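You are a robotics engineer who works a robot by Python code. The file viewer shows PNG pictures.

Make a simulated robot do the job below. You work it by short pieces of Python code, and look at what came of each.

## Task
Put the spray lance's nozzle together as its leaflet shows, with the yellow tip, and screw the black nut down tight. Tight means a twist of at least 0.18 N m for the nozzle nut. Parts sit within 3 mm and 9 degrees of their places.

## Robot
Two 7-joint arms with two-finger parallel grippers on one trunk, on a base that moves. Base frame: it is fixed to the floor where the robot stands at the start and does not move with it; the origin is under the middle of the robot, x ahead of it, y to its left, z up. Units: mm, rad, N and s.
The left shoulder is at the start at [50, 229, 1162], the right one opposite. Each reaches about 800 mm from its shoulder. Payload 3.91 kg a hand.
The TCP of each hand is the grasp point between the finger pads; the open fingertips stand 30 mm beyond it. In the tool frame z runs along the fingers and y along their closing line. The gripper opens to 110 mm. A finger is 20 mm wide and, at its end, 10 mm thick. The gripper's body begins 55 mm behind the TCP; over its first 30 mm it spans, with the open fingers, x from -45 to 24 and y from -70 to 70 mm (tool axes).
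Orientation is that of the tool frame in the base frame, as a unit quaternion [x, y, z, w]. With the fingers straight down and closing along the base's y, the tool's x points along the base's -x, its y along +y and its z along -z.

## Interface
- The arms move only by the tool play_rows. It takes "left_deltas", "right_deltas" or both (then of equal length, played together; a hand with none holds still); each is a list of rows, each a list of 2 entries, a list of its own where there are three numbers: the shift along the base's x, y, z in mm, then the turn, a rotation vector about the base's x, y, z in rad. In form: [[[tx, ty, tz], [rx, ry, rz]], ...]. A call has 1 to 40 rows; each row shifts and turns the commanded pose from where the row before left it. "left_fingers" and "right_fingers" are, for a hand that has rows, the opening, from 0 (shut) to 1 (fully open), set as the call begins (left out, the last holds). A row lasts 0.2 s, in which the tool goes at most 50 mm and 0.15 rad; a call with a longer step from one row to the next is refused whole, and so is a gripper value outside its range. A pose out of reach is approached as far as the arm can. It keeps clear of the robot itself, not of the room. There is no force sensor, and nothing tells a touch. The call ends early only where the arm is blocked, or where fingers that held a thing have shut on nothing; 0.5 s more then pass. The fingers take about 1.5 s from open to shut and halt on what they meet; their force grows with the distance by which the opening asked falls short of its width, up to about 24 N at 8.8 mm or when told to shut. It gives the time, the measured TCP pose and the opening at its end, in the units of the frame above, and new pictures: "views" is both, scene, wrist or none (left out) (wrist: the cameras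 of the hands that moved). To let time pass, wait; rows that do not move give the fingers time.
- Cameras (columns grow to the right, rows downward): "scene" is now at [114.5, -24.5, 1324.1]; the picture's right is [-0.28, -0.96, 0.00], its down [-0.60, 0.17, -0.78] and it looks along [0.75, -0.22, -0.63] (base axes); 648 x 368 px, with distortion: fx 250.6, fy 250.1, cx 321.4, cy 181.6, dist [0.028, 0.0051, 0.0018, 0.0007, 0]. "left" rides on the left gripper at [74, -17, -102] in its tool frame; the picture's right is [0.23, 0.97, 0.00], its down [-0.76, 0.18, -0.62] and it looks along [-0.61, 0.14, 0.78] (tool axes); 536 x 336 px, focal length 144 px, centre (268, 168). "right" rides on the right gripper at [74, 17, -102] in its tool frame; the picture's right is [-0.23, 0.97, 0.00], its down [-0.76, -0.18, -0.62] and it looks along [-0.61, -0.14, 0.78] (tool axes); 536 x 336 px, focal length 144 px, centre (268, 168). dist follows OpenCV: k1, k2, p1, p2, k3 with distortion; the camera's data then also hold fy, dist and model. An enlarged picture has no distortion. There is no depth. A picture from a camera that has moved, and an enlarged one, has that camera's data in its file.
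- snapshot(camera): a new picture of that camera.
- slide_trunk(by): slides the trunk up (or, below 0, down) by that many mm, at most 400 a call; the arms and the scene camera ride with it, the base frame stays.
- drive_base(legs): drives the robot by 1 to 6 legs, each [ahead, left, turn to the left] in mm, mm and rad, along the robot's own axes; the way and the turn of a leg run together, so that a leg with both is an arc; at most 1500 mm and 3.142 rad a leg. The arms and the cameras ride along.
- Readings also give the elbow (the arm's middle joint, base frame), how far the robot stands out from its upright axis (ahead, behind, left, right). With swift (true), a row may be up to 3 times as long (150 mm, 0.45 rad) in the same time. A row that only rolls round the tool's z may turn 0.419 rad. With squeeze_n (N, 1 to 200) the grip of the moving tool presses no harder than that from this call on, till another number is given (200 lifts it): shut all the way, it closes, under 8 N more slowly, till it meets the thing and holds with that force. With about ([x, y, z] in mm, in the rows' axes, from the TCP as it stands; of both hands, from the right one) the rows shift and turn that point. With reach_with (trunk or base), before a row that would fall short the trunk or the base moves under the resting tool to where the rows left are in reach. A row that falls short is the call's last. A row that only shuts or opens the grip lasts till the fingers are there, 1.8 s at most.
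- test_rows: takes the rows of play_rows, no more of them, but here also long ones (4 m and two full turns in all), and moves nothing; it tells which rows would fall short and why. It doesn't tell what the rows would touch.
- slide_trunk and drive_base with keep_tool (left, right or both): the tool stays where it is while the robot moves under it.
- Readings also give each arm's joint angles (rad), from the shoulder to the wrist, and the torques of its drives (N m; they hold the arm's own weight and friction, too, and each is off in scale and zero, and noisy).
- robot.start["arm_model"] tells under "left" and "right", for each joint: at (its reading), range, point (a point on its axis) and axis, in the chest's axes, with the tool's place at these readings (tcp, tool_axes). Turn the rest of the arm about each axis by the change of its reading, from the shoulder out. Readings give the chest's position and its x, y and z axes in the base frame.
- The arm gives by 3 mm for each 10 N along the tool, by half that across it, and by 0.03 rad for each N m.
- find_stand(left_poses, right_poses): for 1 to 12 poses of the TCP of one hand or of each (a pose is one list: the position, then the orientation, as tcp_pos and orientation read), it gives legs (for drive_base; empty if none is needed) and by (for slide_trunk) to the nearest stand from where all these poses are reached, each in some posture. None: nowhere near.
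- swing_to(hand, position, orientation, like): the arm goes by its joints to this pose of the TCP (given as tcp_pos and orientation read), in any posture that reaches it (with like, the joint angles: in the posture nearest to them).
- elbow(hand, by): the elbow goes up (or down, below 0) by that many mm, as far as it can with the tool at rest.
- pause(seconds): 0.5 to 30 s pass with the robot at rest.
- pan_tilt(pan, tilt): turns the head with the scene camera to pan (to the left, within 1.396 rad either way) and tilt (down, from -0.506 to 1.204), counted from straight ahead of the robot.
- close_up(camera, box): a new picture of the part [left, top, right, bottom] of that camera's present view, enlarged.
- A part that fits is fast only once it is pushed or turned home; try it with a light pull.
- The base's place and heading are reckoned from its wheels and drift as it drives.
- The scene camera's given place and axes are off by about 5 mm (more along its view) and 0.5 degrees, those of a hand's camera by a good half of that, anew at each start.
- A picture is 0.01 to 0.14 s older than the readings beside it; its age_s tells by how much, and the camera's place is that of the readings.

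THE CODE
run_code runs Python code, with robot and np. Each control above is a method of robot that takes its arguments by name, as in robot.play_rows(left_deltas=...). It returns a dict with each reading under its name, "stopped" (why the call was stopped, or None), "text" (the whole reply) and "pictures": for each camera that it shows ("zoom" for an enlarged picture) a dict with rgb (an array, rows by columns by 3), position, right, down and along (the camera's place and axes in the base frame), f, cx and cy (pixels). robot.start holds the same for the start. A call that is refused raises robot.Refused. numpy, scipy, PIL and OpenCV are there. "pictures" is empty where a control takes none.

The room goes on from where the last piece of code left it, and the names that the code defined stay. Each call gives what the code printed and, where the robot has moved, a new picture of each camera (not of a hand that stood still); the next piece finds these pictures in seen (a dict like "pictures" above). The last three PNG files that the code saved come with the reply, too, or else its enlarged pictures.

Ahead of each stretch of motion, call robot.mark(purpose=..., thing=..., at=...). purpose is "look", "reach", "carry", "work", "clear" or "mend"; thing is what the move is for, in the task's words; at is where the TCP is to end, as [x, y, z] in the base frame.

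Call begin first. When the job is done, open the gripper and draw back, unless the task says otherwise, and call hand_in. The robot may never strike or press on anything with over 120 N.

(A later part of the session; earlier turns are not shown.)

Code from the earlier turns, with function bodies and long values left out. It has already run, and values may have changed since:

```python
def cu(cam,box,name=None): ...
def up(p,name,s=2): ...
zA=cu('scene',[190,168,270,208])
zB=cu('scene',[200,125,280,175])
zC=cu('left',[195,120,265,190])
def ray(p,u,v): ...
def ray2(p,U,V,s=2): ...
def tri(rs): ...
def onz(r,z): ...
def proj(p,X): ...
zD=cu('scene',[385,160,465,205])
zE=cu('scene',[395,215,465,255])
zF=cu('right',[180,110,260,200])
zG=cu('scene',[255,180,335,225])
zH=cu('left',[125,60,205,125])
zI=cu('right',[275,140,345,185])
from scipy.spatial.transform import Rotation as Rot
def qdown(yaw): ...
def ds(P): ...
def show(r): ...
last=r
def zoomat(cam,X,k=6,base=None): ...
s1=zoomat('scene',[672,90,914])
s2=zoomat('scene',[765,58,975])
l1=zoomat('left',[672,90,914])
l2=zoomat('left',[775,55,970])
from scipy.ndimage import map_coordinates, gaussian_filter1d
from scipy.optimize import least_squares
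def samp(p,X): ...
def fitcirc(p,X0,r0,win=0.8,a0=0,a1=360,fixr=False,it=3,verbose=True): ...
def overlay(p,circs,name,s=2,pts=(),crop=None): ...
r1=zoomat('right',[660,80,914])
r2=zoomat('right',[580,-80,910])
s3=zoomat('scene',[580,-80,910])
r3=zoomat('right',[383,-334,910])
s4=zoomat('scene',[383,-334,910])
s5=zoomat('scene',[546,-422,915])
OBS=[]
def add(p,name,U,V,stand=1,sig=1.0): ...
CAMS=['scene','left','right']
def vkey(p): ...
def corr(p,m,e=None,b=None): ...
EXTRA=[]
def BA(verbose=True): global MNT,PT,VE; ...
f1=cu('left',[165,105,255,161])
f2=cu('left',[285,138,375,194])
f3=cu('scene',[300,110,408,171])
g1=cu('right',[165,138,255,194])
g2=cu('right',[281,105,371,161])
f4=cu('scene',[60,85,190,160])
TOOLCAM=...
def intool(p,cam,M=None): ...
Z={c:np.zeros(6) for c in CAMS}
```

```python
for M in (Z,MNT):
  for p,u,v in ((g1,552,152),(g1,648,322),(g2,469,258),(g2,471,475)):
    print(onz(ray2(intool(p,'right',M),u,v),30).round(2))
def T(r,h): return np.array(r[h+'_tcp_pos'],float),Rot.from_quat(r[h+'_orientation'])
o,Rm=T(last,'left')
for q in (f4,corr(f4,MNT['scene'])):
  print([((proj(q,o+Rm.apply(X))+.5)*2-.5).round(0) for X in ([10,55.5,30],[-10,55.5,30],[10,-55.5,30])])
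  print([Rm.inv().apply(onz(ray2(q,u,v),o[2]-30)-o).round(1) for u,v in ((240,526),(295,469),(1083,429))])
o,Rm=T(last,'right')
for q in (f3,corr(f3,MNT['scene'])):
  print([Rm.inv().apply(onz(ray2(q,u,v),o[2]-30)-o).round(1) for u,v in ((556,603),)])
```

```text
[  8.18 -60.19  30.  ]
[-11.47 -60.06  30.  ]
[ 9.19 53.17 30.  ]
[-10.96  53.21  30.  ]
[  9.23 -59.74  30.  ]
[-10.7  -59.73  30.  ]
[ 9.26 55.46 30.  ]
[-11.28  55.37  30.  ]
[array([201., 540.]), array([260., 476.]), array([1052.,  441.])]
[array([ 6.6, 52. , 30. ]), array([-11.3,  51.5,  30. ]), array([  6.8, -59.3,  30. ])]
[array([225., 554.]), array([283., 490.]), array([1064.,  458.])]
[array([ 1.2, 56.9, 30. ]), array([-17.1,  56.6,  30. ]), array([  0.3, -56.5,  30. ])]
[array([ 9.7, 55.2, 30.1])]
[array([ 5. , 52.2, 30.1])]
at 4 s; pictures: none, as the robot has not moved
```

```python
FING=[(f1,'left',515,237,1,-1),(f1,'left',521,461,-1,-1),(f2,'left',456,142,1,1),(f2,'left',355,321,-1,1),
(g1,'right',552,152,1,-1),(g1,'right',648,322,-1,-1),(g2,'right',469,258,1,1),(g2,'right',471,475,-1,1)]
stand1=last
SF=[(f4,'left',240,526,1,1),(f4,'left',295,469,-1,1),(f4,'left',1083,429,1,-1),(f3,'right',556,603,1,1)]
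XP={'fing':[10,55.5,30],'eleft':[0,0,0],'eright':[0,0,0]}
def ex1(M,E,P):
    res=list((P['fing']-[10,55.7,30])/[.2,.7,1.0])+list(P['eleft']/.8)+list(P['eright']/.8)
    for p,h,u,v,sx,sy in FING:
        res+=list(((proj(intool(p,h,M),P['fing']*[sx,sy,1])+.5)*2-.5-[u,v])/3)
    for p,h,u,v,sx,sy in SF:
        o,Rm=T(stand1,h)
        res+=list(((proj(corr(p,M['scene']),o+P['e'+h]+Rm.apply(P['fing']*[sx,sy,1]))+.5)*2-.5-[u,v])/3)
    return res
EXTRA[:]=[ex1]
def BA(verbose=True,only=None):
    global MNT,VE,PT
    names=sorted({o[1] for o in OBS});views=sorted({vkey(o[0]) for o in OBS})
    P0=[]
    for n in names:
        rs=[ray(o[0],o[2],o[3]) for o in OBS if o[1]==n]
        P0.append(PT[n] if n in PT else tri(rs)[0] if len(rs)>1 else onz(rs[0],950))
    for n in XP:
        if n not in names: names.append(n);P0.append(XP[n])
    x0=np.r_[np.ravel([MNT[c] for c in CAMS]),np.zeros(3+6*len(views)),np.ravel(P0)]
    def un(x): return dict(zip(CAMS,x[:18].reshape(3,6))),x[18:21],dict(zip(views,x[21:21+6*len(views)].reshape(-1,6))),dict(zip(names,x[21+6*len(views):].reshape(-1,3)))
    def f(x):
        M,b,E,P=un(x);res=[];cache={}
        for p,n,u,v,st,sg in OBS:
            if id(p) not in cache: cache[id(p)]=corr(p,M[p['cam']],E[vkey(p)],b if st==0 else None)
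            res+=list((proj(cache[id(p)],P[n])-[u,v])/sg)
        res+=list(M['scene']/[4,4,6,7,7,7])+list(M['left']/[2.5,2.5,4,5,5,5])+list(M['right']/[2.5,2.5,4,5,5,5])+list(b/[10,10,20])
        for k in views: res+=list(E[k]/([.7,.7,.7,1,1,1] if k[0]!='scene' else [.4,.4,.3,.5,.5,.7]))
        res+=[(P['red'][2]-P['blue'][2])/.1,(P['red'][2]-P['Y'][2])/.1,(P['k1'][2]-P['k3'][2])/.3,(P['k2'][2]-P['k4'][2])/.3,(P['k1'][2]-P['k2'][2])/.3]
        for g in EXTRA: res+=list(g(M,E,P))
        return np.array(res)
    s=least_squares(f,x0,loss='soft_l1',f_scale=2,max_nfev=12)
    MNT,b,VE,PT=un(s.x);sd=un(np.sqrt(np.diag(np.linalg.pinv(s.jac.T@s.jac))))
    if verbose:
        print('cost',round(s.cost,1),'base',b.round(1))
        for k in CAMS: print(k,MNT[k].round(1),sd[0][k].round(1))
        for n in names:
            if only is None or n in only: print(n,PT[n].round(2),sd[3][n].round(2))
        for i,o in enumerate(OBS):
            e=s.fun[2*i:2*i+2]
            if abs(e).max()>2.5: print(' bad',i,o[0]['cam'],o[1],o[4],e.round(1))
    return s
np.set_printoptions(suppress=True,linewidth=150)
s=BA();print(np.round(ex1(MNT,VE,PT),1))
```

```text
cost 48.0 base [ 2.7 -0.9  3. ]
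scene [ 1.9 -1.5 -1.2  3.1 -8.3 -5.9] [0.8 1.5 1.4 2.3 1.8 1.2]
left [ 1.7  0.1  4.6  1.2 -0.1 -3.1] [0.5 1.  1.4 2.7 2.8 1.5]
right [ 3.1  0.2 -2.4  1.4  0.2  7.8] [0.4 1.  1.4 2.7 1.9 1.5]
C [656.16  62.13 918.24] [0.95 0.75 2.12]
F [683.9  125.74 923.21] [0.97 0.73 2.09]
N [759.1   63.64 985.87] [1.07 0.76 2.02]
Y [ 392.63 -334.59  910.7 ] [1.3  1.68 2.1 ]
b1 [801.38  32.06 953.84] [1.33 0.9  2.23]
b2 [810.98  53.8  953.96] [1.37 0.89 2.25]
blue [ 561.78 -129.6   910.74] [0.97 1.07 2.1 ]
k1 [632.9   45.33 909.91] [0.95 0.79 2.15]
k2 [659.77  33.69 909.89] [0.99 0.81 2.16]
k3 [680.29 153.77 909.95] [1.   0.77 2.14]
k4 [707.31 142.4  909.83] [1.06 0.79 2.16]
nut [ 560.55 -423.58  923.9 ] [1.29 2.02 2.31]
red [609.66 -20.45 910.72] [0.92 0.84 2.1 ]
fing [ 9.87 56.55 27.3 ] [0.11 0.32 1.54]
eleft [ 0.53 -1.84  0.13] [0.83 0.78 0.59]
eright [-0.34 -0.84  0.53] [0.7  0.81 0.71]
[-0.6  1.2 -2.7  0.7 -2.3  0.2 -0.4 -1.1  0.7 -3.3 -0.4 -3.3  0.4 -0.4 -0.4  0.2  0.2 -2.3  0.3 -1.8  1.  -0.6  0.1 -0.2 -1.  -1.8  0.4 -0.9 -1.2
  2.   0.9  0.2 -0.6]
at 4 s; pictures: none, as the robot has not moved
```

```python
CMD={'left':dict(p=np.array([800.8,182.3,1177.8]),yaw=-0.427),'right':dict(p=np.array([483.,-18.9,1217.5]),yaw=-0.426)}
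LOG=[]
def mkrows(h,pts,yaw=None,vmax=42,wmax=0.13,nmin=3,blend=25):
    P=np.array([CMD[h]['p']]+[np.array(p,float) for p in pts])
    path=[P[0]]
    for i in range(1,len(P)-1):
        a=P[i-1]-P[i];b=P[i+1]-P[i];la,lb=np.linalg.norm(a),np.linalg.norm(b)
        A=P[i]+a/la*min(blend,la/2);B=P[i]+b/lb*min(blend,lb/2)
        for t in np.linspace(0,1,12): path.append((1-t)**2*A+2*t*(1-t)*P[i]+t*t*B)
    path.append(P[-1]);path=np.array(path)
    sl=np.r_[0,np.cumsum(np.linalg.norm(np.diff(path,axis=0),axis=1)+1e-9)]
    dy=0 if yaw is None else yaw-CMD[h]['yaw']
    n=nmin
    while True:
        t=(np.arange(n)+.5)/n;w=np.minimum(1,np.minimum(t,1-t)/min(0.35,2.5/n));w/=w.sum()
        if w.max()*sl[-1]<=vmax and w.max()*abs(dy)<=wmax: break
        n+=1
    u=np.r_[0,np.cumsum(w)]
    Q=np.stack([np.interp(u*sl[-1],sl,path[:,k]) for k in range(3)],1)
    return [[d.tolist(),[0.,0.,float(dy*x)]] for d,x in zip(np.diff(Q,axis=0),w)]
def brief(r,hs):
    for h in hs:
        o,Rm=T(r,h);z=Rm.apply([0,0,1]);y=Rm.apply([0,1,0])
        print(h,'t',r['time'],'read',o,'cmd',CMD[h]['p'].round(2),'yaw %.3f'%np.arctan2(-y[0],y[1]),'lean',z[:2].round(3),'w',r[h+'_gripper_width'],'\n  q',r[h+'_joint angles'],'tq',r[h+'_joint torques'],'chest',r['chest position'])
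    if r['stopped']: print('STOPPED',r['stopped'],r['text'])
def play(rows,fing={},**kw):
    global last
    n=max(len(v) for v in rows.values());a=dict(kw)
    for h,v in rows.items(): a[h+'_deltas']=v+[[[0,0,0],[0,0,0]]]*(n-len(v))
    for h,w in fing.items(): a[h+'_fingers']=w/110.
    r=robot.play_rows(**a)
    for h,v in rows.items():
        CMD[h]['p']=CMD[h]['p']+np.sum([x[0] for x in v],0);CMD[h]['yaw']+=sum(x[1][2] for x in v)
        LOG.append((h,CMD[h]['p'].copy(),CMD[h]['yaw'],{k:x for k,x in r.items() if k!='pictures'}))
    last=r;brief(r,rows);return r
def go(h,pts,yaw=None,w=None,squeeze_n=None,**kw):
    return play({h:mkrows(h,pts,yaw,**kw)},{} if w is None else {h:w},**({} if squeeze_n is None else dict(squeeze_n=squeeze_n)))
def mark(p,t,at): robot.mark(purpose=p,thing=t,at=[round(float(x),1) for x in at])
tgt=[683.9,125.7,975]
print(robot.test_rows(left_deltas=mkrows('left',[[683.9,125.7,1020],tgt],-0.30))['text'])
mark('reach','nozzle filter',[683.9,125.7,949])
go('left',[[683.9,125.7,1020],tgt],-0.30,w=32,blend=40)
def zoomtool(h,X,k=6):
    b=dict(robot.start['pictures'][h]);return zoomat(h,X,k,base=intool(b,h))
l3=zoomtool('left',[0,0,38],5);up(l3,'a.png')
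l4=zoomat('left',PT['C']);up(l4,'b.png')
s6=zoomat('scene',[684,126,935]);up(s6,'c.png')
```

```text
every row is in reach
left t 5.7 read [683.1 124.2 973. ] cmd [683.9 125.7 975. ] yaw -0.303 lean [-0.001 -0.004] w 32.5 
  q [1.679, 0.419, -1.696, 1.738, 1.656, -1.471, 1.431] tq [14.02, 1.36, 5.25, 0.86, 0.01, 0.15, -0.15] chest [262.2, 255.7, 1161.4]
at 6 s; pictures: scene, left, a.png, b.png, c.png
```

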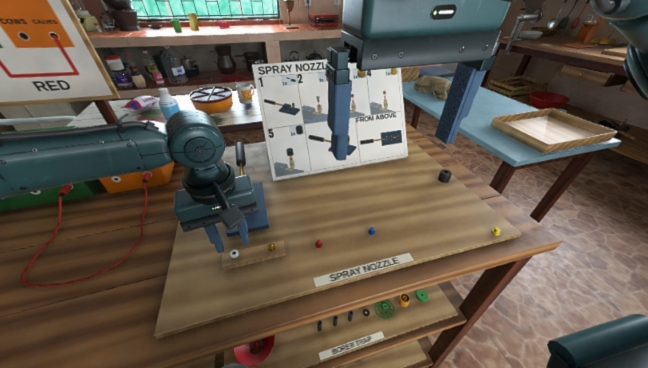

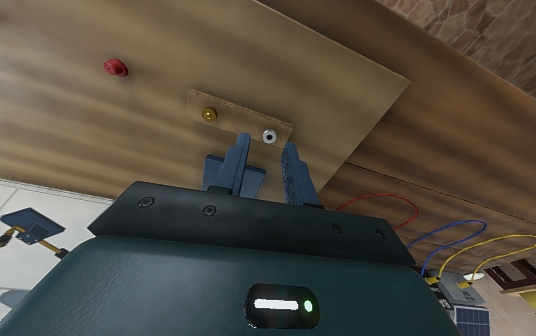

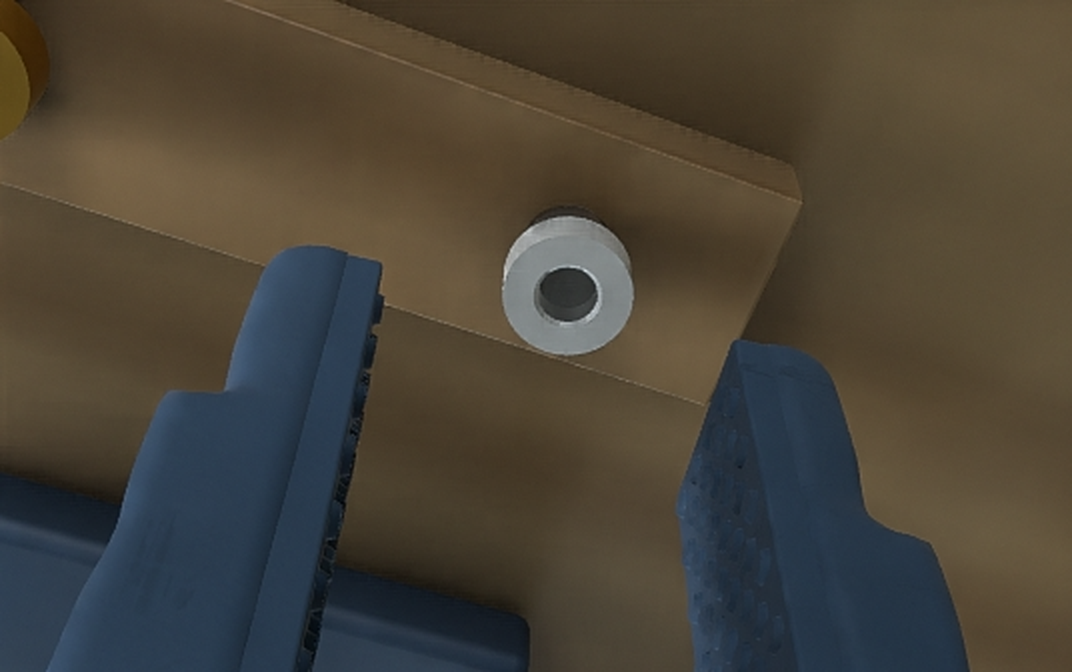

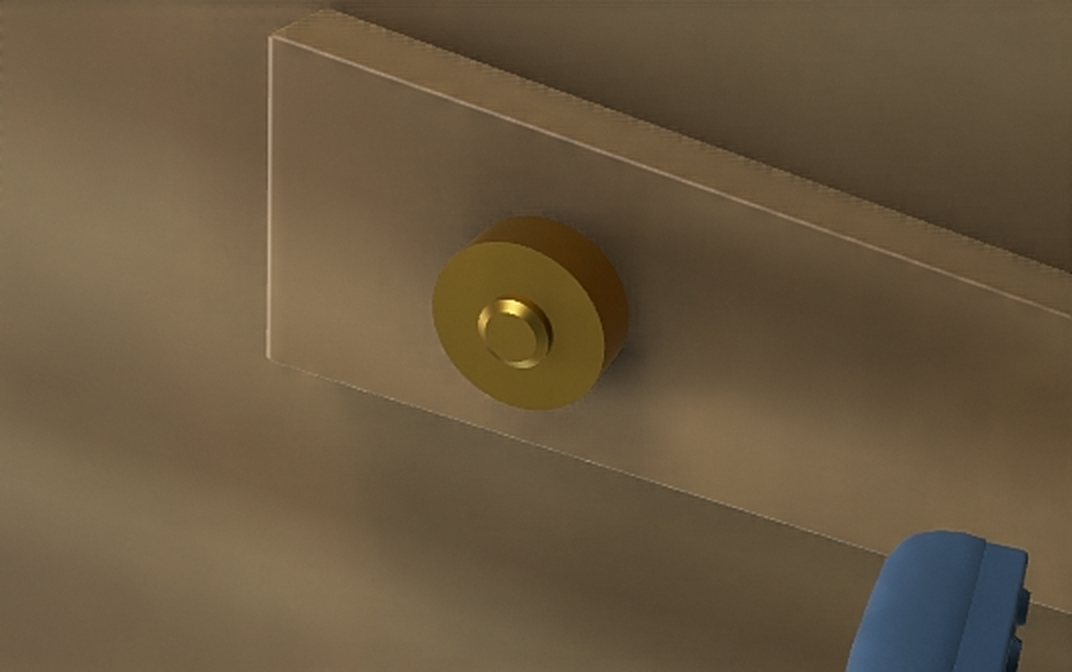

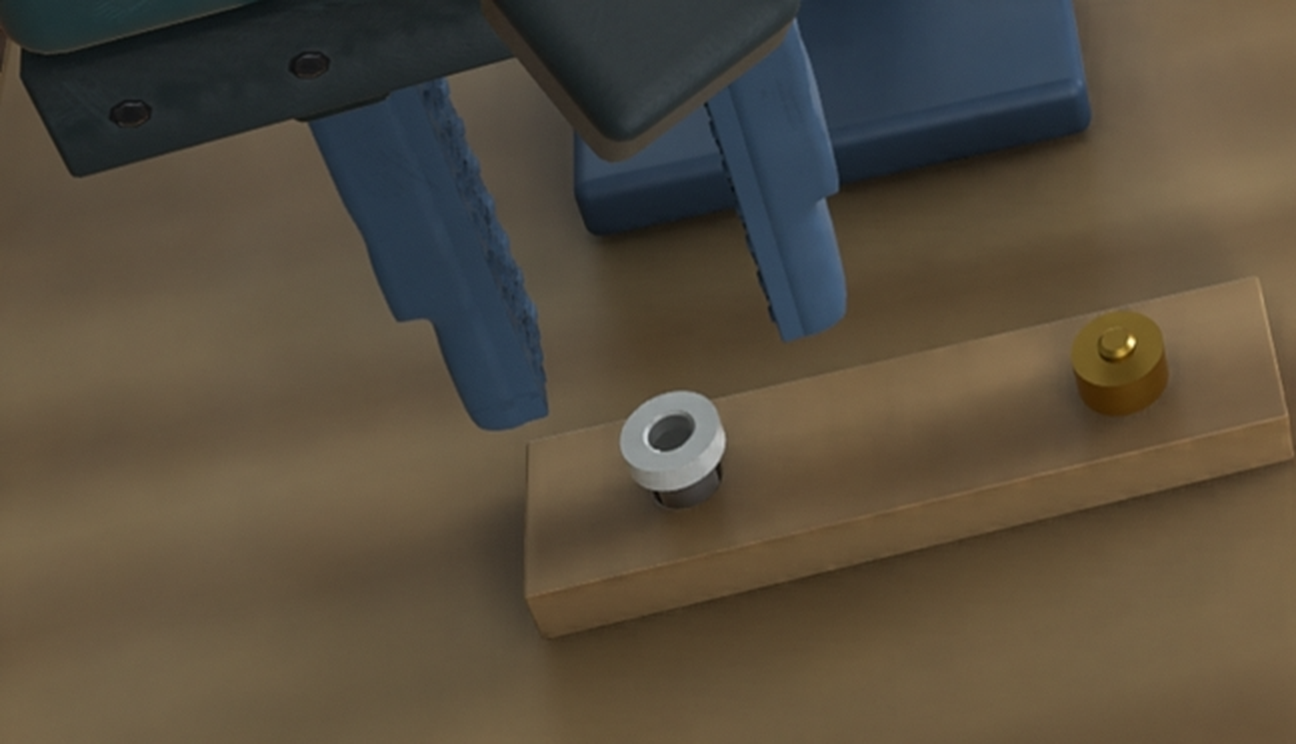

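```python
def C_(p): return corr(p,MNT[p['cam']],VE.get(vkey(p)))
def px2(q,X): return (proj(q,X)+.5)*2-.5
def addc(p,n,U,V,z,r0,win=0.6,sig=0.7,**k):
    q=C_(p);X,r=fitcirc(q,onz(ray2(q,U,V),z),r0,win,**k);u,v=px2(q,X);add(p,n,u,v,1,sig);return X,r
addc(l3,'F',568,295,923.2,7.45);addc(l4,'C',519,325,918.2,7.45)
add(l3,'k3',801,201,1,3);add(l3,'k4',707,404,1,3);add(l4,'k1',271,37,1,3);add(l4,'k2',268,357,1,3)
l5=zoomat('left',PT['red']);up(l5,'a.png')
q=intool(l3,'left')
for u,v in ((383,262),(736,339),(677,500)): print(onz(ray2(q,u,v),27.3))
hov=last
o,Rm=T(hov,'left');q=C_(s6)
print([Rm.inv().apply(onz(ray2(q,u,v),o[2]-27.3)-o).round(1) for u,v in ((549,416),(783,342))])
print(l3['position'],o+Rm.apply(TOOLCAM['left']['position']),s6['position'])
r4=zoomat('right',[684,126,935]);up(r4,'b.png');print(r4['position'])
```

```text
circ [684.82 126.96 923.2 ] r 7.45 mad 0.020 px2 [567.4 296.4]
 circ [657.17  63.57 918.2 ] r 7.43 mad 0.021 px2 [518.5 328.2]
[  9.80893062 -16.89235645  27.3       ]
[ 9.73227891 17.76256243 27.3       ]
[-9.76762516 17.50844065 27.3       ]
[array([ 8.7, 16.8, 27.2]), array([  8.4, -17.5,  27.4])]
[ 606.9  129.7 1077.1] [ 607.81208441  130.2447118  1075.0223565 ] [ 357.2  186.4 1324. ]
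[ 424.1   26.4 1319.1]
at 6 s; pictures: a.png, b.png
```

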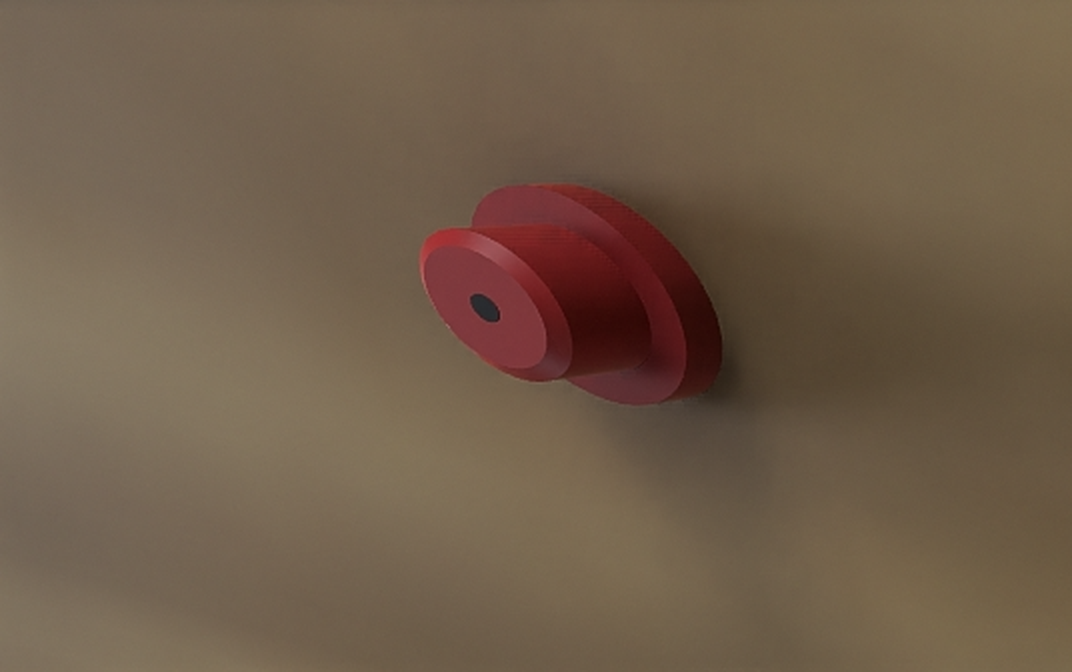

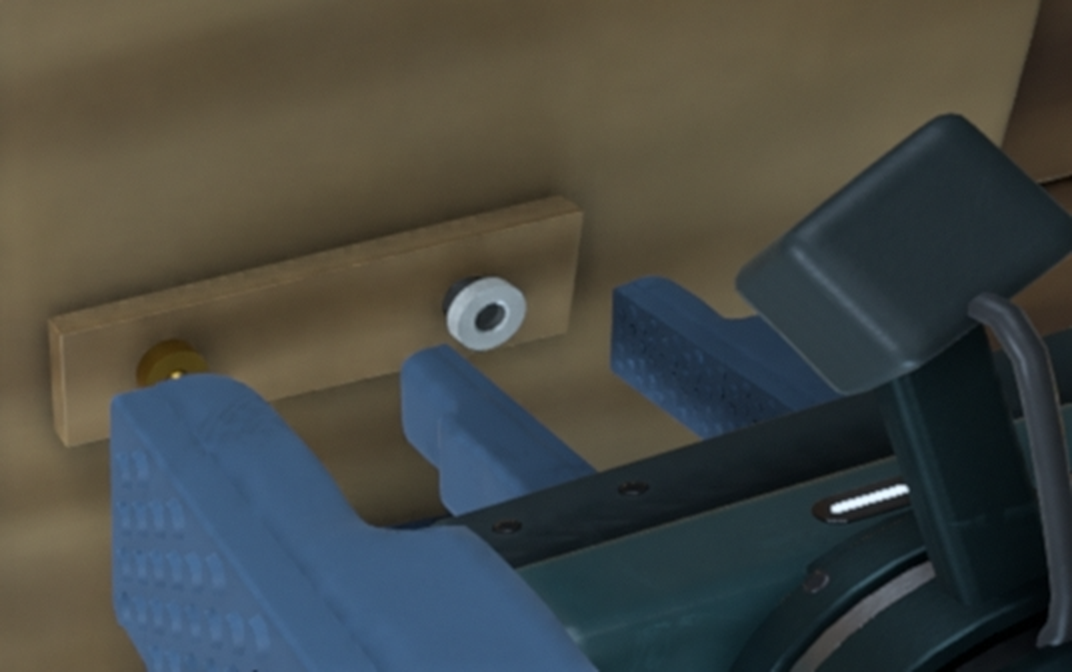

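```python
add(l5,'red',485,308);addc(s6,'F',670,431,923.2,7.45);addc(s6,'C',1117,349,918.2,7.45)
add(s6,'k1',1286,415,1,2.5);add(s6,'k2',1258,278,1,2.5);add(s6,'k3',527,597,1,2.5);add(s6,'k4',528,444,1,2.5)
addc(r4,'F',489,316,923.2,7.45);add(r4,'k1',56,334,1,2.5);add(r4,'k2',66,446,1,2.5);add(r4,'k3',582,212,1,2.5)
for p,n,u,v in ((l3,'fb',383,262),(l3,'fa',736,339),(l3,'fc',677,500),(s6,'fa',549,416),(s6,'fb',783,342),(r4,'fa',613,289),(r4,'fc',612,370)): add(p,n,u,v,1,2)
def vkey(p):
    if 'key' not in p:
        k=(p['cam'],)+tuple(float(x) for x in np.round(p['position'],1))
        for kk,al in KEYS:
            if kk[0]==k[0] and np.abs(np.array(kk[1:])-k[1:]).max()<0.25 and np.abs(al-p['along']).max()<4e-4: k=kk;break
        else: KEYS.append((k,p['along']))
        p['key']=k
    return p['key']
KEYS=[]
for o_ in OBS: vkey(o_[0])
FING2=[(l3,'left',383,262,1,-1,32.2),(l3,'left',736,339,1,1,32.2),(l3,'left',677,500,-1,1,32.2)]
def ex1(M,E,P):
    res=list((P['fing']-[10,56,29.5])/[.3,1,1.5])+list(P['eleft']/1.)+list(P['eright']/1.)
    for p,h,u,v,sx,sy,w in [a+(110,) for a in FING]+FING2:
        res+=list((px2(intool(p,h,M),(P['fing']+[0,w/2-55,0])*[sx,sy,1])-[u,v])/3)
    for p,h,u,v,sx,sy in SF:
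        o,Rm=T(stand1,h)
        res+=list((px2(corr(p,M['scene']),o+P['e'+h]+Rm.apply(P['fing']*[sx,sy,1]))-[u,v])/3)
    return res
EXTRA[:]=[ex1]
s=BA();print(np.round(ex1(MNT,VE,PT),1))
for k,v in VE.items(): print(k,v.round(1))
print('tip mid',(PT['fb']+PT['fc'])/2)
def fitzr(p,xy,z0,r0,win=0.6,half=70,fixr=False,far=False,q=None,verbose=True):
    q=q or C_(p);az=np.arctan2(*(q['position'][:2]-xy)[::-1])+(np.pi if far else 0)
    an=az+np.radians(np.arange(-half,half+1,3.));D=np.stack([np.cos(an),np.sin(an),0*an],-1);z,r=z0,r0
    for k in range(3):
        t=np.arange(-win,win+1e-6,0.02);P=np.r_[xy,z]+D[:,None,:]*(r+t)[None,:,None]
        g=np.linalg.norm(gaussian_filter1d(samp(q,P),3,axis=1,order=1,mode='nearest'),axis=-1)
        E=P[np.arange(len(an)),g.argmax(1)];o=q['position']
        f=lambda a:np.linalg.norm((o+(E-o)*((a[0]-o[2])/(E[:,2:]-o[2])))[:,:2]-xy,axis=1)-(r0 if fixr else a[1])
        s=least_squares(f,[z,r],loss='cauchy',f_scale=.08);z=s.x[0];r=r0 if fixr else s.x[1];win=max(.3,win*.7)
    if verbose: print(' z %.2f r %.2f mad %.3f'%(z,r,np.median(abs(s.fun))))
    return np.r_[xy,z],r
Rd=PT['red'];cs=[fitzr(l5,Rd[:2],Rd[2]+dz,r) for dz,r in ((0,4),(-1,5),(-10,5),(-10,7.5),(-14,7.5))];overlay(C_(l5),cs,'a.png')
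Rd=PT['C'];cs=[fitzr(l4,Rd[:2],Rd[2]+dz,r) for dz,r in ((3,2),(0,3),(0,7.5),(-8.3,7.5))];overlay(C_(l4),cs,'b.png')
Rd=PT['F'];cs=[fitzr(s6,Rd[:2],Rd[2]+dz,r) for dz,r in ((0,3.7),(0,7.5),(-4.5,7.5),(-13.3,5.3))];overlay(C_(s6),cs,'c.png')
```

```text
circ [684.29 126.88 923.2 ] r 7.49 mad 0.021 px2 [668.9 430.5]
 circ [656.58  63.23 918.2 ] r 7.46 mad 0.040 px2 [1116.8  347.9]
 circ [685.29 126.49 923.2 ] r 7.51 mad 0.068 px2 [491.1 317.9]
cost 159.5 base [2.  0.6 1. ]
scene [ 1.8 -1.5 -1.   3.2 -8.2 -6.2] [0.9 1.5 1.2 2.3 1.7 1.3]
left [ 1.2 -0.4  4.4  1.2 -0.2 -3.3] [0.4 0.9 1.2 2.5 2.3 1.4]
right [ 2.7 -0.2 -2.4  1.4 -0.1  7.9] [0.3 0.9 1.2 2.4 1.8 1.5]
C [656.13  62.25 918.05] [0.68 0.56 1.68]
F [683.86 125.8  923.05] [0.69 0.52 1.66]
N [759.1   63.71 985.77] [0.75 0.56 1.63]
Y [ 392.62 -334.57  910.48] [1.04 1.38 1.7 ]
b1 [801.39  32.09 953.79] [1.   0.71 1.8 ]
b2 [810.98  53.8  953.93] [1.03 0.72 1.83]
blue [ 561.65 -129.52  910.57] [0.75 0.86 1.7 ]
fa [680.91 142.38 940.97] [2.52 0.62 4.86]
fb [668.81 108.67 943.73] [1.77 0.78 3.83]
fc [703.6  137.25 935.99] [5.27 0.73 7.91]
k1 [633.02  45.49 909.76] [0.68 0.6  1.69]
k2 [659.76  33.82 909.73] [0.71 0.61 1.7 ]
k3 [680.23 153.85 909.84] [0.72 0.56 1.69]
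k4 [707.25 142.52 909.7 ] [0.77 0.57 1.71]
nut [ 560.41 -423.83  923.79] [1.15 1.67 1.97]
red [609.5  -20.42 910.58] [0.69 0.66 1.7 ]
fing [ 9.84 56.41 28.35] [0.1  0.21 1.31]
eleft [ 0.12 -0.56  0.21] [0.94 0.67 0.7 ]
eright [-0.05 -0.28  0.25] [0.81 0.84 0.85]
 bad 23 scene Y 0 [ 0.2 -5.7]
 bad 24 right Y 0 [-0.5  3.1]
 bad 25 scene nut 0 [-0.7 -3.5]
 bad 55 left C 1 [-2.2 -3.3]
 bad 60 left red 1 [-4.2 -4.2]
 bad 72 left fa 1 [-4.  -0.3]
 bad 74 scene fa 1 [-0.5  6.9]
 bad 75 scene fb 1 [2.8 4.3]
 bad 76 right fa 1 [-6.4  0.8]
 bad 77 right fc 1 [-8.3  2.3]
[-0.5  0.4 -0.8  0.1 -0.6  0.2 -0.  -0.3  0.3  1.5  0.4  1.   0.3 -0.6 -0.5  0.3 -0.5  1.2 -0.5  1.2 -0.2 -0.4 -0.   0.  -1.8  0.1 -0.3  0.5 -0.4
  1.2 -0.1 -4.   3.4 -3.1  1.6 -0.4  3.8 -2.   4. ]
('left', 447.3, 137.2, 1280.8) [ 0.7  0.5  0.1  0.2 -0.3  0.2]
('left', 606.9, 129.7, 1077.1) [-0.3 -0.7  0.1 -0.1  0.1 -0.1]
('left', 726.0, 194.8, 1279.6) [-0.5 -0.4  0.2 -0.2  0.2 -0.1]
('right', 241.8, -142.0, 1318.9) [ 0.5 -0.1  0.3 -0.  -0.3 -0. ]
('right', 424.2, 26.5, 1319.1) [-0.5 -0.2 -0.1 -0.1  0.3 -0.2]
('scene', 114.5, -24.5, 1324.1) [ 0.7  0.1  0.2 -0.2 -0.3  0.5]
('scene', 357.3, 186.5, 1324.1) [-0.5 -0.6  0.  -0.1  0.1 -0.7]
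tip mid [686.20333249 122.95760271 939.86424331]
 z 909.98 r 3.60 mad 0.079
 z 908.98 r 4.62 mad 0.063
 z 902.08 r 5.52 mad 0.069
 z 901.87 r 7.85 mad 0.062
 z 898.00 r 7.90 mad 0.058
 z 920.94 r 2.44 mad 0.076
 z 917.17 r 2.47 mad 0.068
 z 918.71 r 7.69 mad 0.063
 z 909.58 r 7.14 mad 0.080
 z 922.52 r 3.49 mad 0.040
 z 923.01 r 7.61 mad 0.102
 z 917.85 r 7.50 mad 0.039
 z 910.17 r 5.48 mad 0.074
at 6 s; pictures: a.png, b.png, c.png
```

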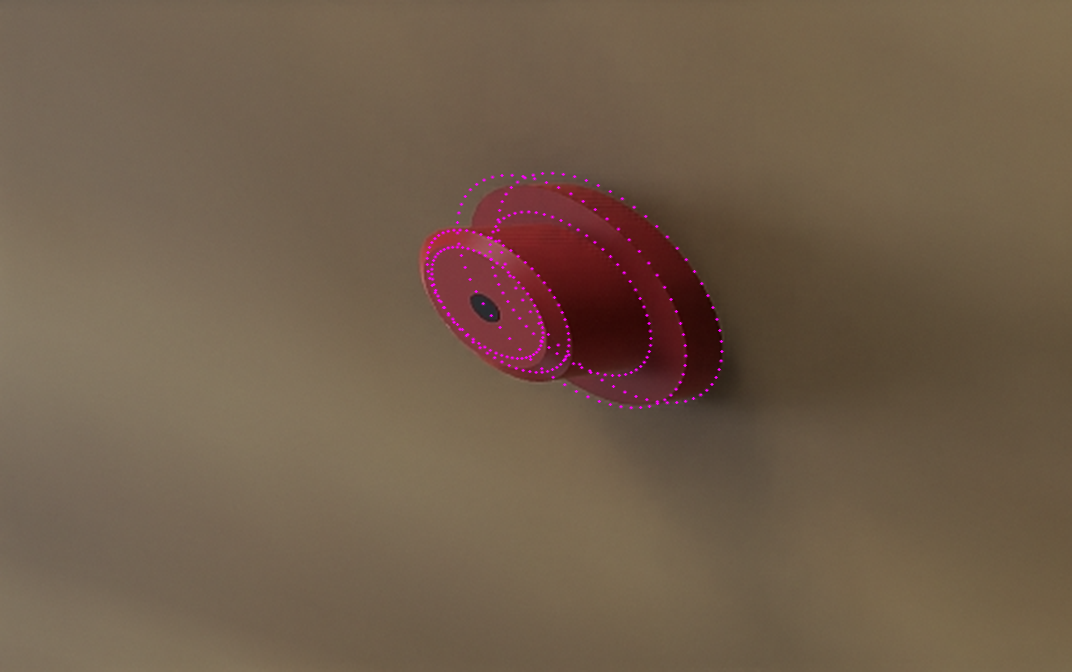

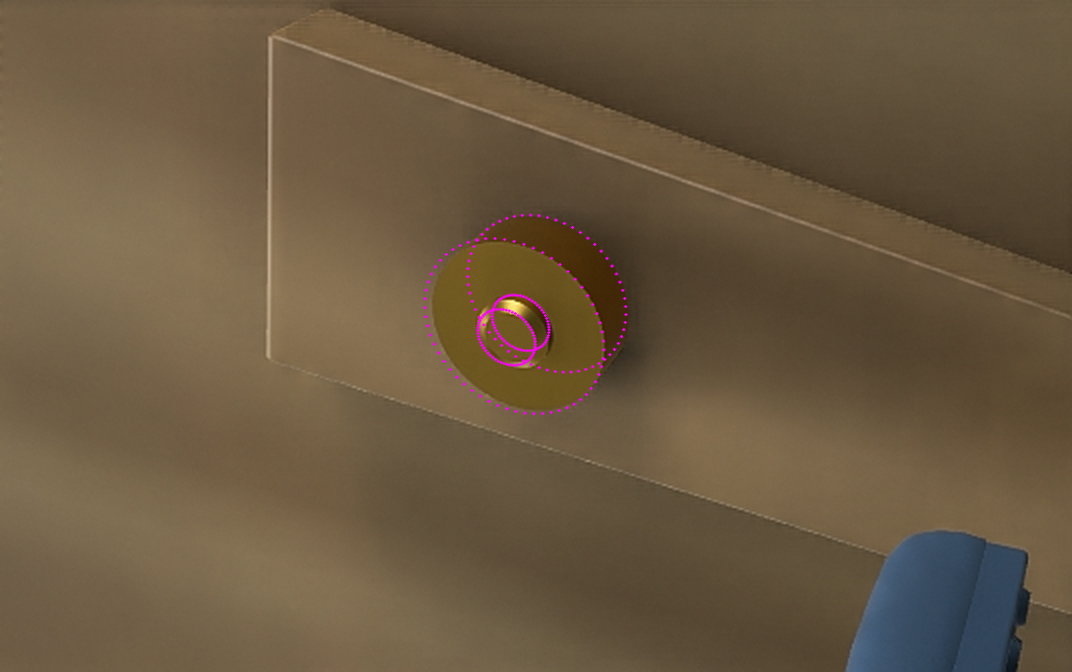

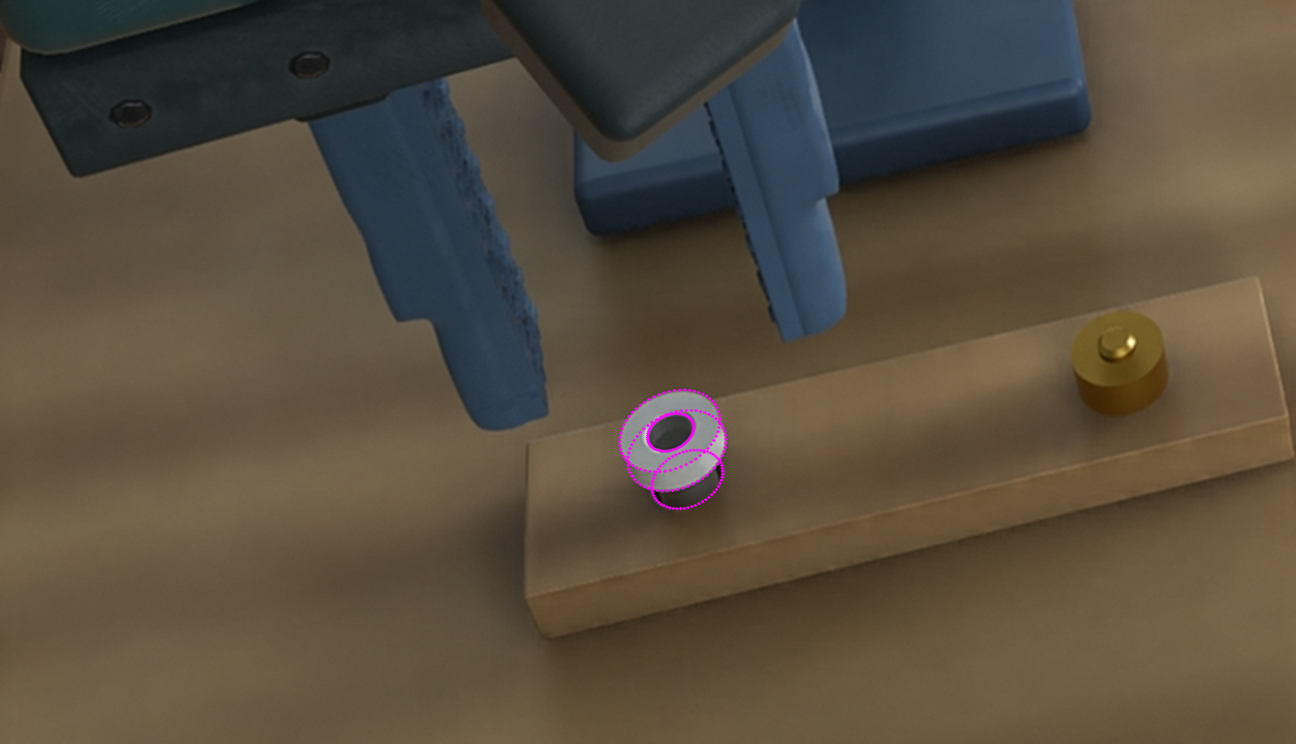

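```python
BB=np.zeros(3)
def BA(verbose=True,only=None,iters=5):
    global MNT,VE,PT,BB
    names=sorted({o[1] for o in OBS});views=sorted({vkey(o[0]) for o in OBS})
    P0=[]
    for n in names:
        rs=[ray(C_(o[0]),o[2],o[3]) for o in OBS if o[1]==n]
        P0.append(PT[n] if n in PT else tri(rs)[0] if len(rs)>1 else onz(rs[0],950))
    for n in XP:
        if n not in names: names.append(n);P0.append(PT.get(n,XP[n]))
    x=np.r_[np.ravel([MNT[c] for c in CAMS]),BB,np.ravel([VE.get(k,np.zeros(6)) for k in views]),np.ravel(P0)]
    def un(x): return dict(zip(CAMS,x[:18].reshape(3,6))),x[18:21],dict(zip(views,x[21:21+6*len(views)].reshape(-1,6))),dict(zip(names,x[21+6*len(views):].reshape(-1,3)))
    from functools import lru_cache
    byid={id(o[0]):o[0] for o in OBS}
    @lru_cache(4000)
    def cc(i,m,e,b): return corr(byid[i],np.array(m),np.array(e),None if b is None else np.array(b))
    def f(x):
        M,b,E,P=un(x);res=[]
        for p,n,u,v,st,sg in OBS:
            res+=list((proj(cc(id(p),tuple(M[p['cam']]),tuple(E[vkey(p)]),tuple(b) if st==0 else None),P[n])-[u,v])/sg)
        res+=list(M['scene']/[4,4,6,7,7,7])+list(M['left']/[2.5,2.5,4,5,5,5])+list(M['right']/[2.5,2.5,4,5,5,5])+list(b/[10,10,20])
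        for k in views: res+=list(E[k]/([.8,.8,.8,1.2,1.2,1.2] if k[0]!='scene' else [.4,.4,.3,.5,.5,.7]))
        res+=[(P['red'][2]-P['blue'][2])/.1,(P['red'][2]-P['Y'][2])/.1,(P['k1'][2]-P['k3'][2])/.3,(P['k2'][2]-P['k4'][2])/.3,(P['k1'][2]-P['k2'][2])/.3]
        for g in EXTRA: res+=list(g(M,E,P))
        return np.array(res)
    for it in range(iters):
        r0=f(x);J=np.stack([(f(x+1e-3*e)-r0)/1e-3 for e in np.eye(len(x))],1)
        w=np.ones(len(r0))
        for k in range(8):
            dx=-np.linalg.lstsq(J*w[:,None],r0*w,rcond=1e-9)[0];w=1/np.sqrt(1+((r0+J@dx)/2.5)**2)
        x=x+dx
        if abs(dx).max()<0.03: break
    fun=f(x);MNT,BB,VE,PT=un(x);sd=un(np.sqrt(np.diag(np.linalg.pinv(J.T@J))))
    if verbose:
        print('chi2',round(fun@fun,1),'dof',len(fun)-len(x),'base',BB.round(1))
        for k in CAMS: print(k,MNT[k].round(1),sd[0][k].round(1))
        for n in names:
            if only is None or n in only: print(n,PT[n].round(2),sd[3][n].round(2))
        for i,o in enumerate(OBS):
            e=fun[2*i:2*i+2]
            if abs(e).max()>2.5: print(' bad',i,o[0]['cam'],o[1],o[4],e.round(1))
BA();print(np.round(ex1(MNT,VE,PT),1))
for k,v in VE.items(): print(k,v.round(1))
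print('tip mid',(PT['fb']+PT['fc'])/2)
def toolpose(p):
    h=p['cam'];a=C_(p);b=intool(p,h)
    A=np.stack([a['right'],a['down'],a['along']],1);B=np.stack([b['right'],b['down'],b['along']],1)
    Rw=A@B.T;return a['position']-Rw@b['position'],Rw
o,Rw=toolpose(l3);print('tcp vis',o,Rw[:,2],'tip',o+Rw[:,2]*PT['fing'][2])
Rd=PT['red'];cs=[fitzr(l5,Rd[:2],Rd[2]+dz,r,half=85) for dz,r in ((0,4),(-1,5),(-9.5,5),(-9.5,7.5),(-13.5,7.5))];overlay(C_(l5),cs,'a.png')
Rd=PT['C'];cs=[fitzr(l4,Rd[:2],Rd[2]+dz,r,half=hf,win=.4) for dz,r,hf in ((2.5,2.2,180),(0,3,80),(0,7.5,180),(-8.3,7.5,85))];overlay(C_(l4),cs,'b.png')
Rd=PT['F'];cs=[fitzr(s6,Rd[:2],Rd[2]+dz,r) for dz,r in ((0,3.7),(0,7.5),(-4.5,7.5),(-13.3,5.3))]
```

```text
chi2 46.7 dof 143 base [ 3.3 -2.2  5.4]
scene [ 2.1 -0.5  0.5  2.6 -9.7 -6.5] [0.8 1.3 1.1 2.1 1.5 1.1]
left [ 1.1 -1.   6.1  0.9  1.6 -3.7] [0.4 0.8 1.1 2.4 2.2 1.4]
right [ 2.7 -0.7 -0.7  1.3  1.   6.2] [0.3 0.8 1.1 2.4 1.8 1.4]
C [657.66  62.83 915.37] [0.66 0.54 1.57]
F [685.34 126.64 920.42] [0.68 0.51 1.55]
N [760.68  64.54 983.24] [0.75 0.54 1.52]
Y [ 394.63 -335.06  908.02] [0.99 1.35 1.6 ]
b1 [803.19  33.08 951.04] [0.98 0.67 1.68]
b2 [812.78  54.9  951.12] [1.01 0.67 1.71]
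blue [ 563.5  -129.47  908.03] [0.73 0.84 1.6 ]
fa [677.65 143.13 947.  ] [0.85 0.52 1.75]
fb [667.27 110.5  947.36] [0.92 0.55 1.94]
fc [694.89 137.16 948.78] [1.5  0.56 2.44]
k1 [634.48  45.98 906.89] [0.67 0.57 1.59]
k2 [661.31  34.35 906.87] [0.7  0.59 1.6 ]
k3 [681.66 154.76 906.96] [0.72 0.54 1.59]
k4 [708.77 143.44 906.8 ] [0.76 0.55 1.6 ]
nut [ 562.85 -423.61  921.19] [1.04 1.59 1.77]
red [611.06 -20.   908.02] [0.67 0.64 1.59]
fing [ 9.79 56.04 28.7 ] [0.09 0.18 1.21]
eleft [ 0.38 -1.53 -0.15] [0.92 0.58 0.59]
eright [-0.01 -0.17  0.18] [0.76 0.8  0.76]
[-0.7  0.  -0.5  0.4 -1.5 -0.1 -0.  -0.2  0.2  0.1  0.1 -0.3  0.4 -0.4 -0.2  0.3  0.1 -0.  -0.3  0.1  0.3 -0.1  0.7  0.1 -0.7  0.5 -0.1 -0.4 -0.5
  0.2  0.1 -0.8  0.3 -0.  -1.2  0.6  1.1 -0.   0. ]
('left', 447.3, 137.2, 1280.8) [-0.1  0.3 -0.1  0.4  0.1 -0.1]
('left', 606.9, 129.7, 1077.1) [-0.   0.1 -0.1 -0.1  0.1  0.4]
('left', 726.0, 194.8, 1279.6) [ 0.   0.4  0.1  0.1 -0.  -0.1]
('right', 241.8, -142.0, 1318.9) [-0.1 -0.1  0.1 -0.1 -0.  -0.1]
('right', 424.2, 26.5, 1319.1) [-0.1  0.3 -0.   0.3 -0.  -0.2]
('scene', 114.5, -24.5, 1324.1) [ 0.  -0.   0.  -0.1 -0.1  0. ]
('scene', 357.3, 186.5, 1324.1) [ 0.  -0.2 -0.   0.   0.  -0.2]
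tip mid [681.08136368 123.82888734 948.0722781 ]
tcp vis [682.19526347 123.96497063 974.96093627] [-0.00029739 -0.00199836 -0.99999796] tip [682.18672888 123.90762105 946.26266893]
 z 907.95 r 3.98 mad 0.019
 z 907.01 r 5.05 mad 0.037
 z 899.07 r 5.07 mad 0.041
 z 899.07 r 7.55 mad 0.039
 z 895.04 r 7.50 mad 0.026
 z 917.70 r 2.20 mad 0.020
 z 914.18 r 2.37 mad 0.081
 z 915.38 r 7.47 mad 0.020
 z 907.42 r 7.46 mad 0.021
 z 919.93 r 3.42 mad 0.044
 z 920.48 r 7.53 mad 0.055
 z 915.34 r 7.48 mad 0.020
 z 907.67 r 5.45 mad 0.074
at 6 s; pictures: a.png, b.png
```

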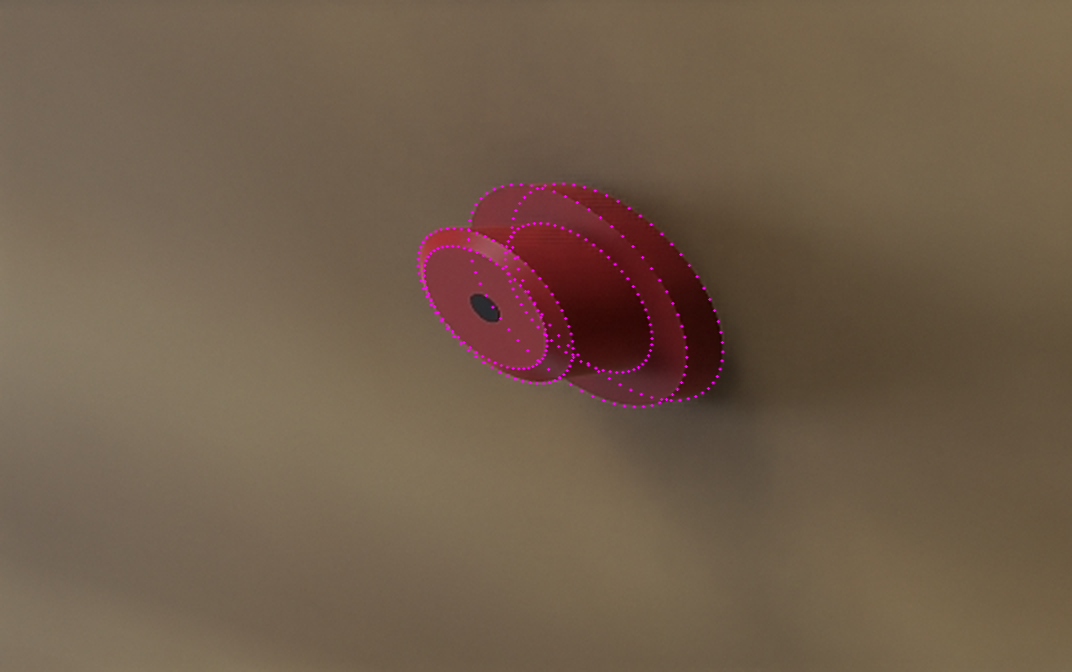

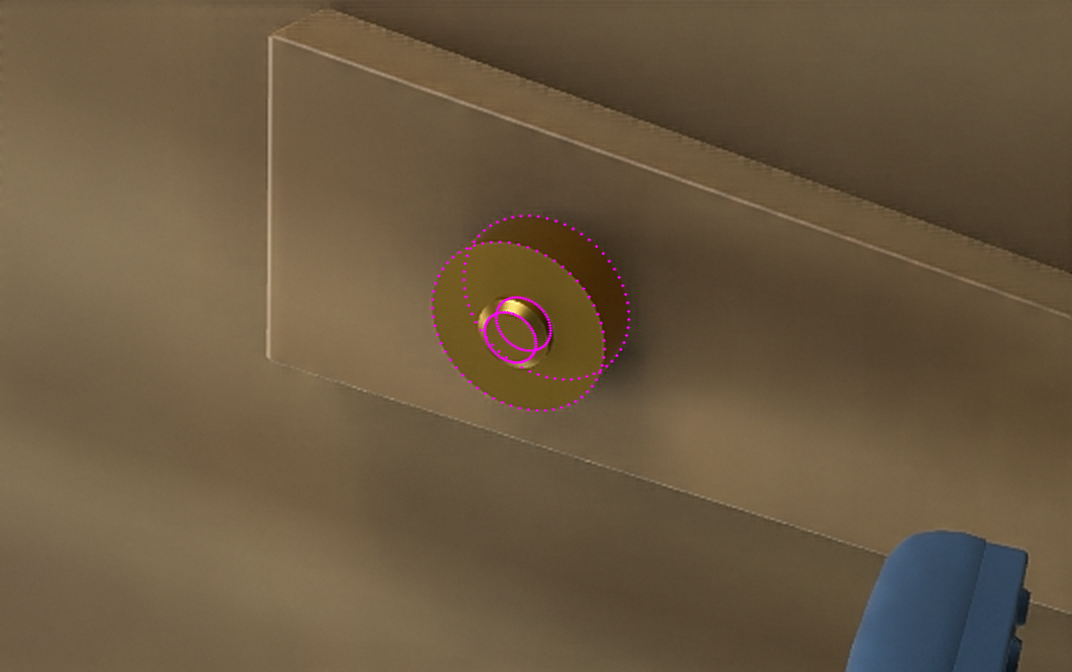

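```python
def sync(p):
    o,Rw=toolpose(p);h=p['cam'];print('sync',(o-CMD[h]['p']).round(2),'lean',Rw[:2,2].round(4));CMD[h]['p']=o.copy();return o,Rw
sync(l3)
tgt=[PT['F'][0],PT['F'][1]+0.05,944.7]
mark('reach','nozzle filter',tgt)
go('left',[[tgt[0],tgt[1],958],tgt],nmin=4)
l6=zoomtool('left',[0,0,25],6);up(l6,'a.png')
s7=zoomat('scene',PT['F']);up(s7,'b.png')
def loc(p,X,r,win=0.8,**k):
    # centre of a level rim of known radius, in this picture's own frame
    q=C_(p);Y,rr=fitcirc(q,X,r,win,verbose=False,**k);Y,rr=fitcirc(q,Y,r,0.45,**k);return Y,q['position']+(Y-q['position'])*r/rr
o,Rw=toolpose(l6);print('tcp vis',o,Rw[:,2])
for Y in loc(l6,PT['F'],7.48): print(Y,Rw.T@(Y-o))
```

```text
sync [-1.7  -1.74 -0.04] lean [-0.0003 -0.002 ]
left t 7.0 read [686.8 128.  945.2] cmd [685.34 126.69 944.7 ] yaw -0.303 lean [-0.001 -0.004] w 32.5 
  q [1.628, 0.429, -1.724, 1.733, 1.604, -1.431, 1.419] tq [14.11, 1.23, 5.52, 1.06, -0.04, 0.14, -0.13] chest [262.2, 255.8, 1161.4]
tcp vis [687.95296661 127.24332262 946.91470815] [ 0.00002454 -0.00223933 -0.99999749]
 circ [686.29 126.14 920.42] r 7.47 mad 0.021 px2 [522.5 309.6]
[686.28660229 126.14105989 920.41568115] [ 1.28011742 -1.49262156 26.501388  ]
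[686.35322774 126.13368929 920.29946287] [ 1.21440611 -1.47953912 26.61762412]
at 7 s; pictures: scene, left, a.png, b.png
```

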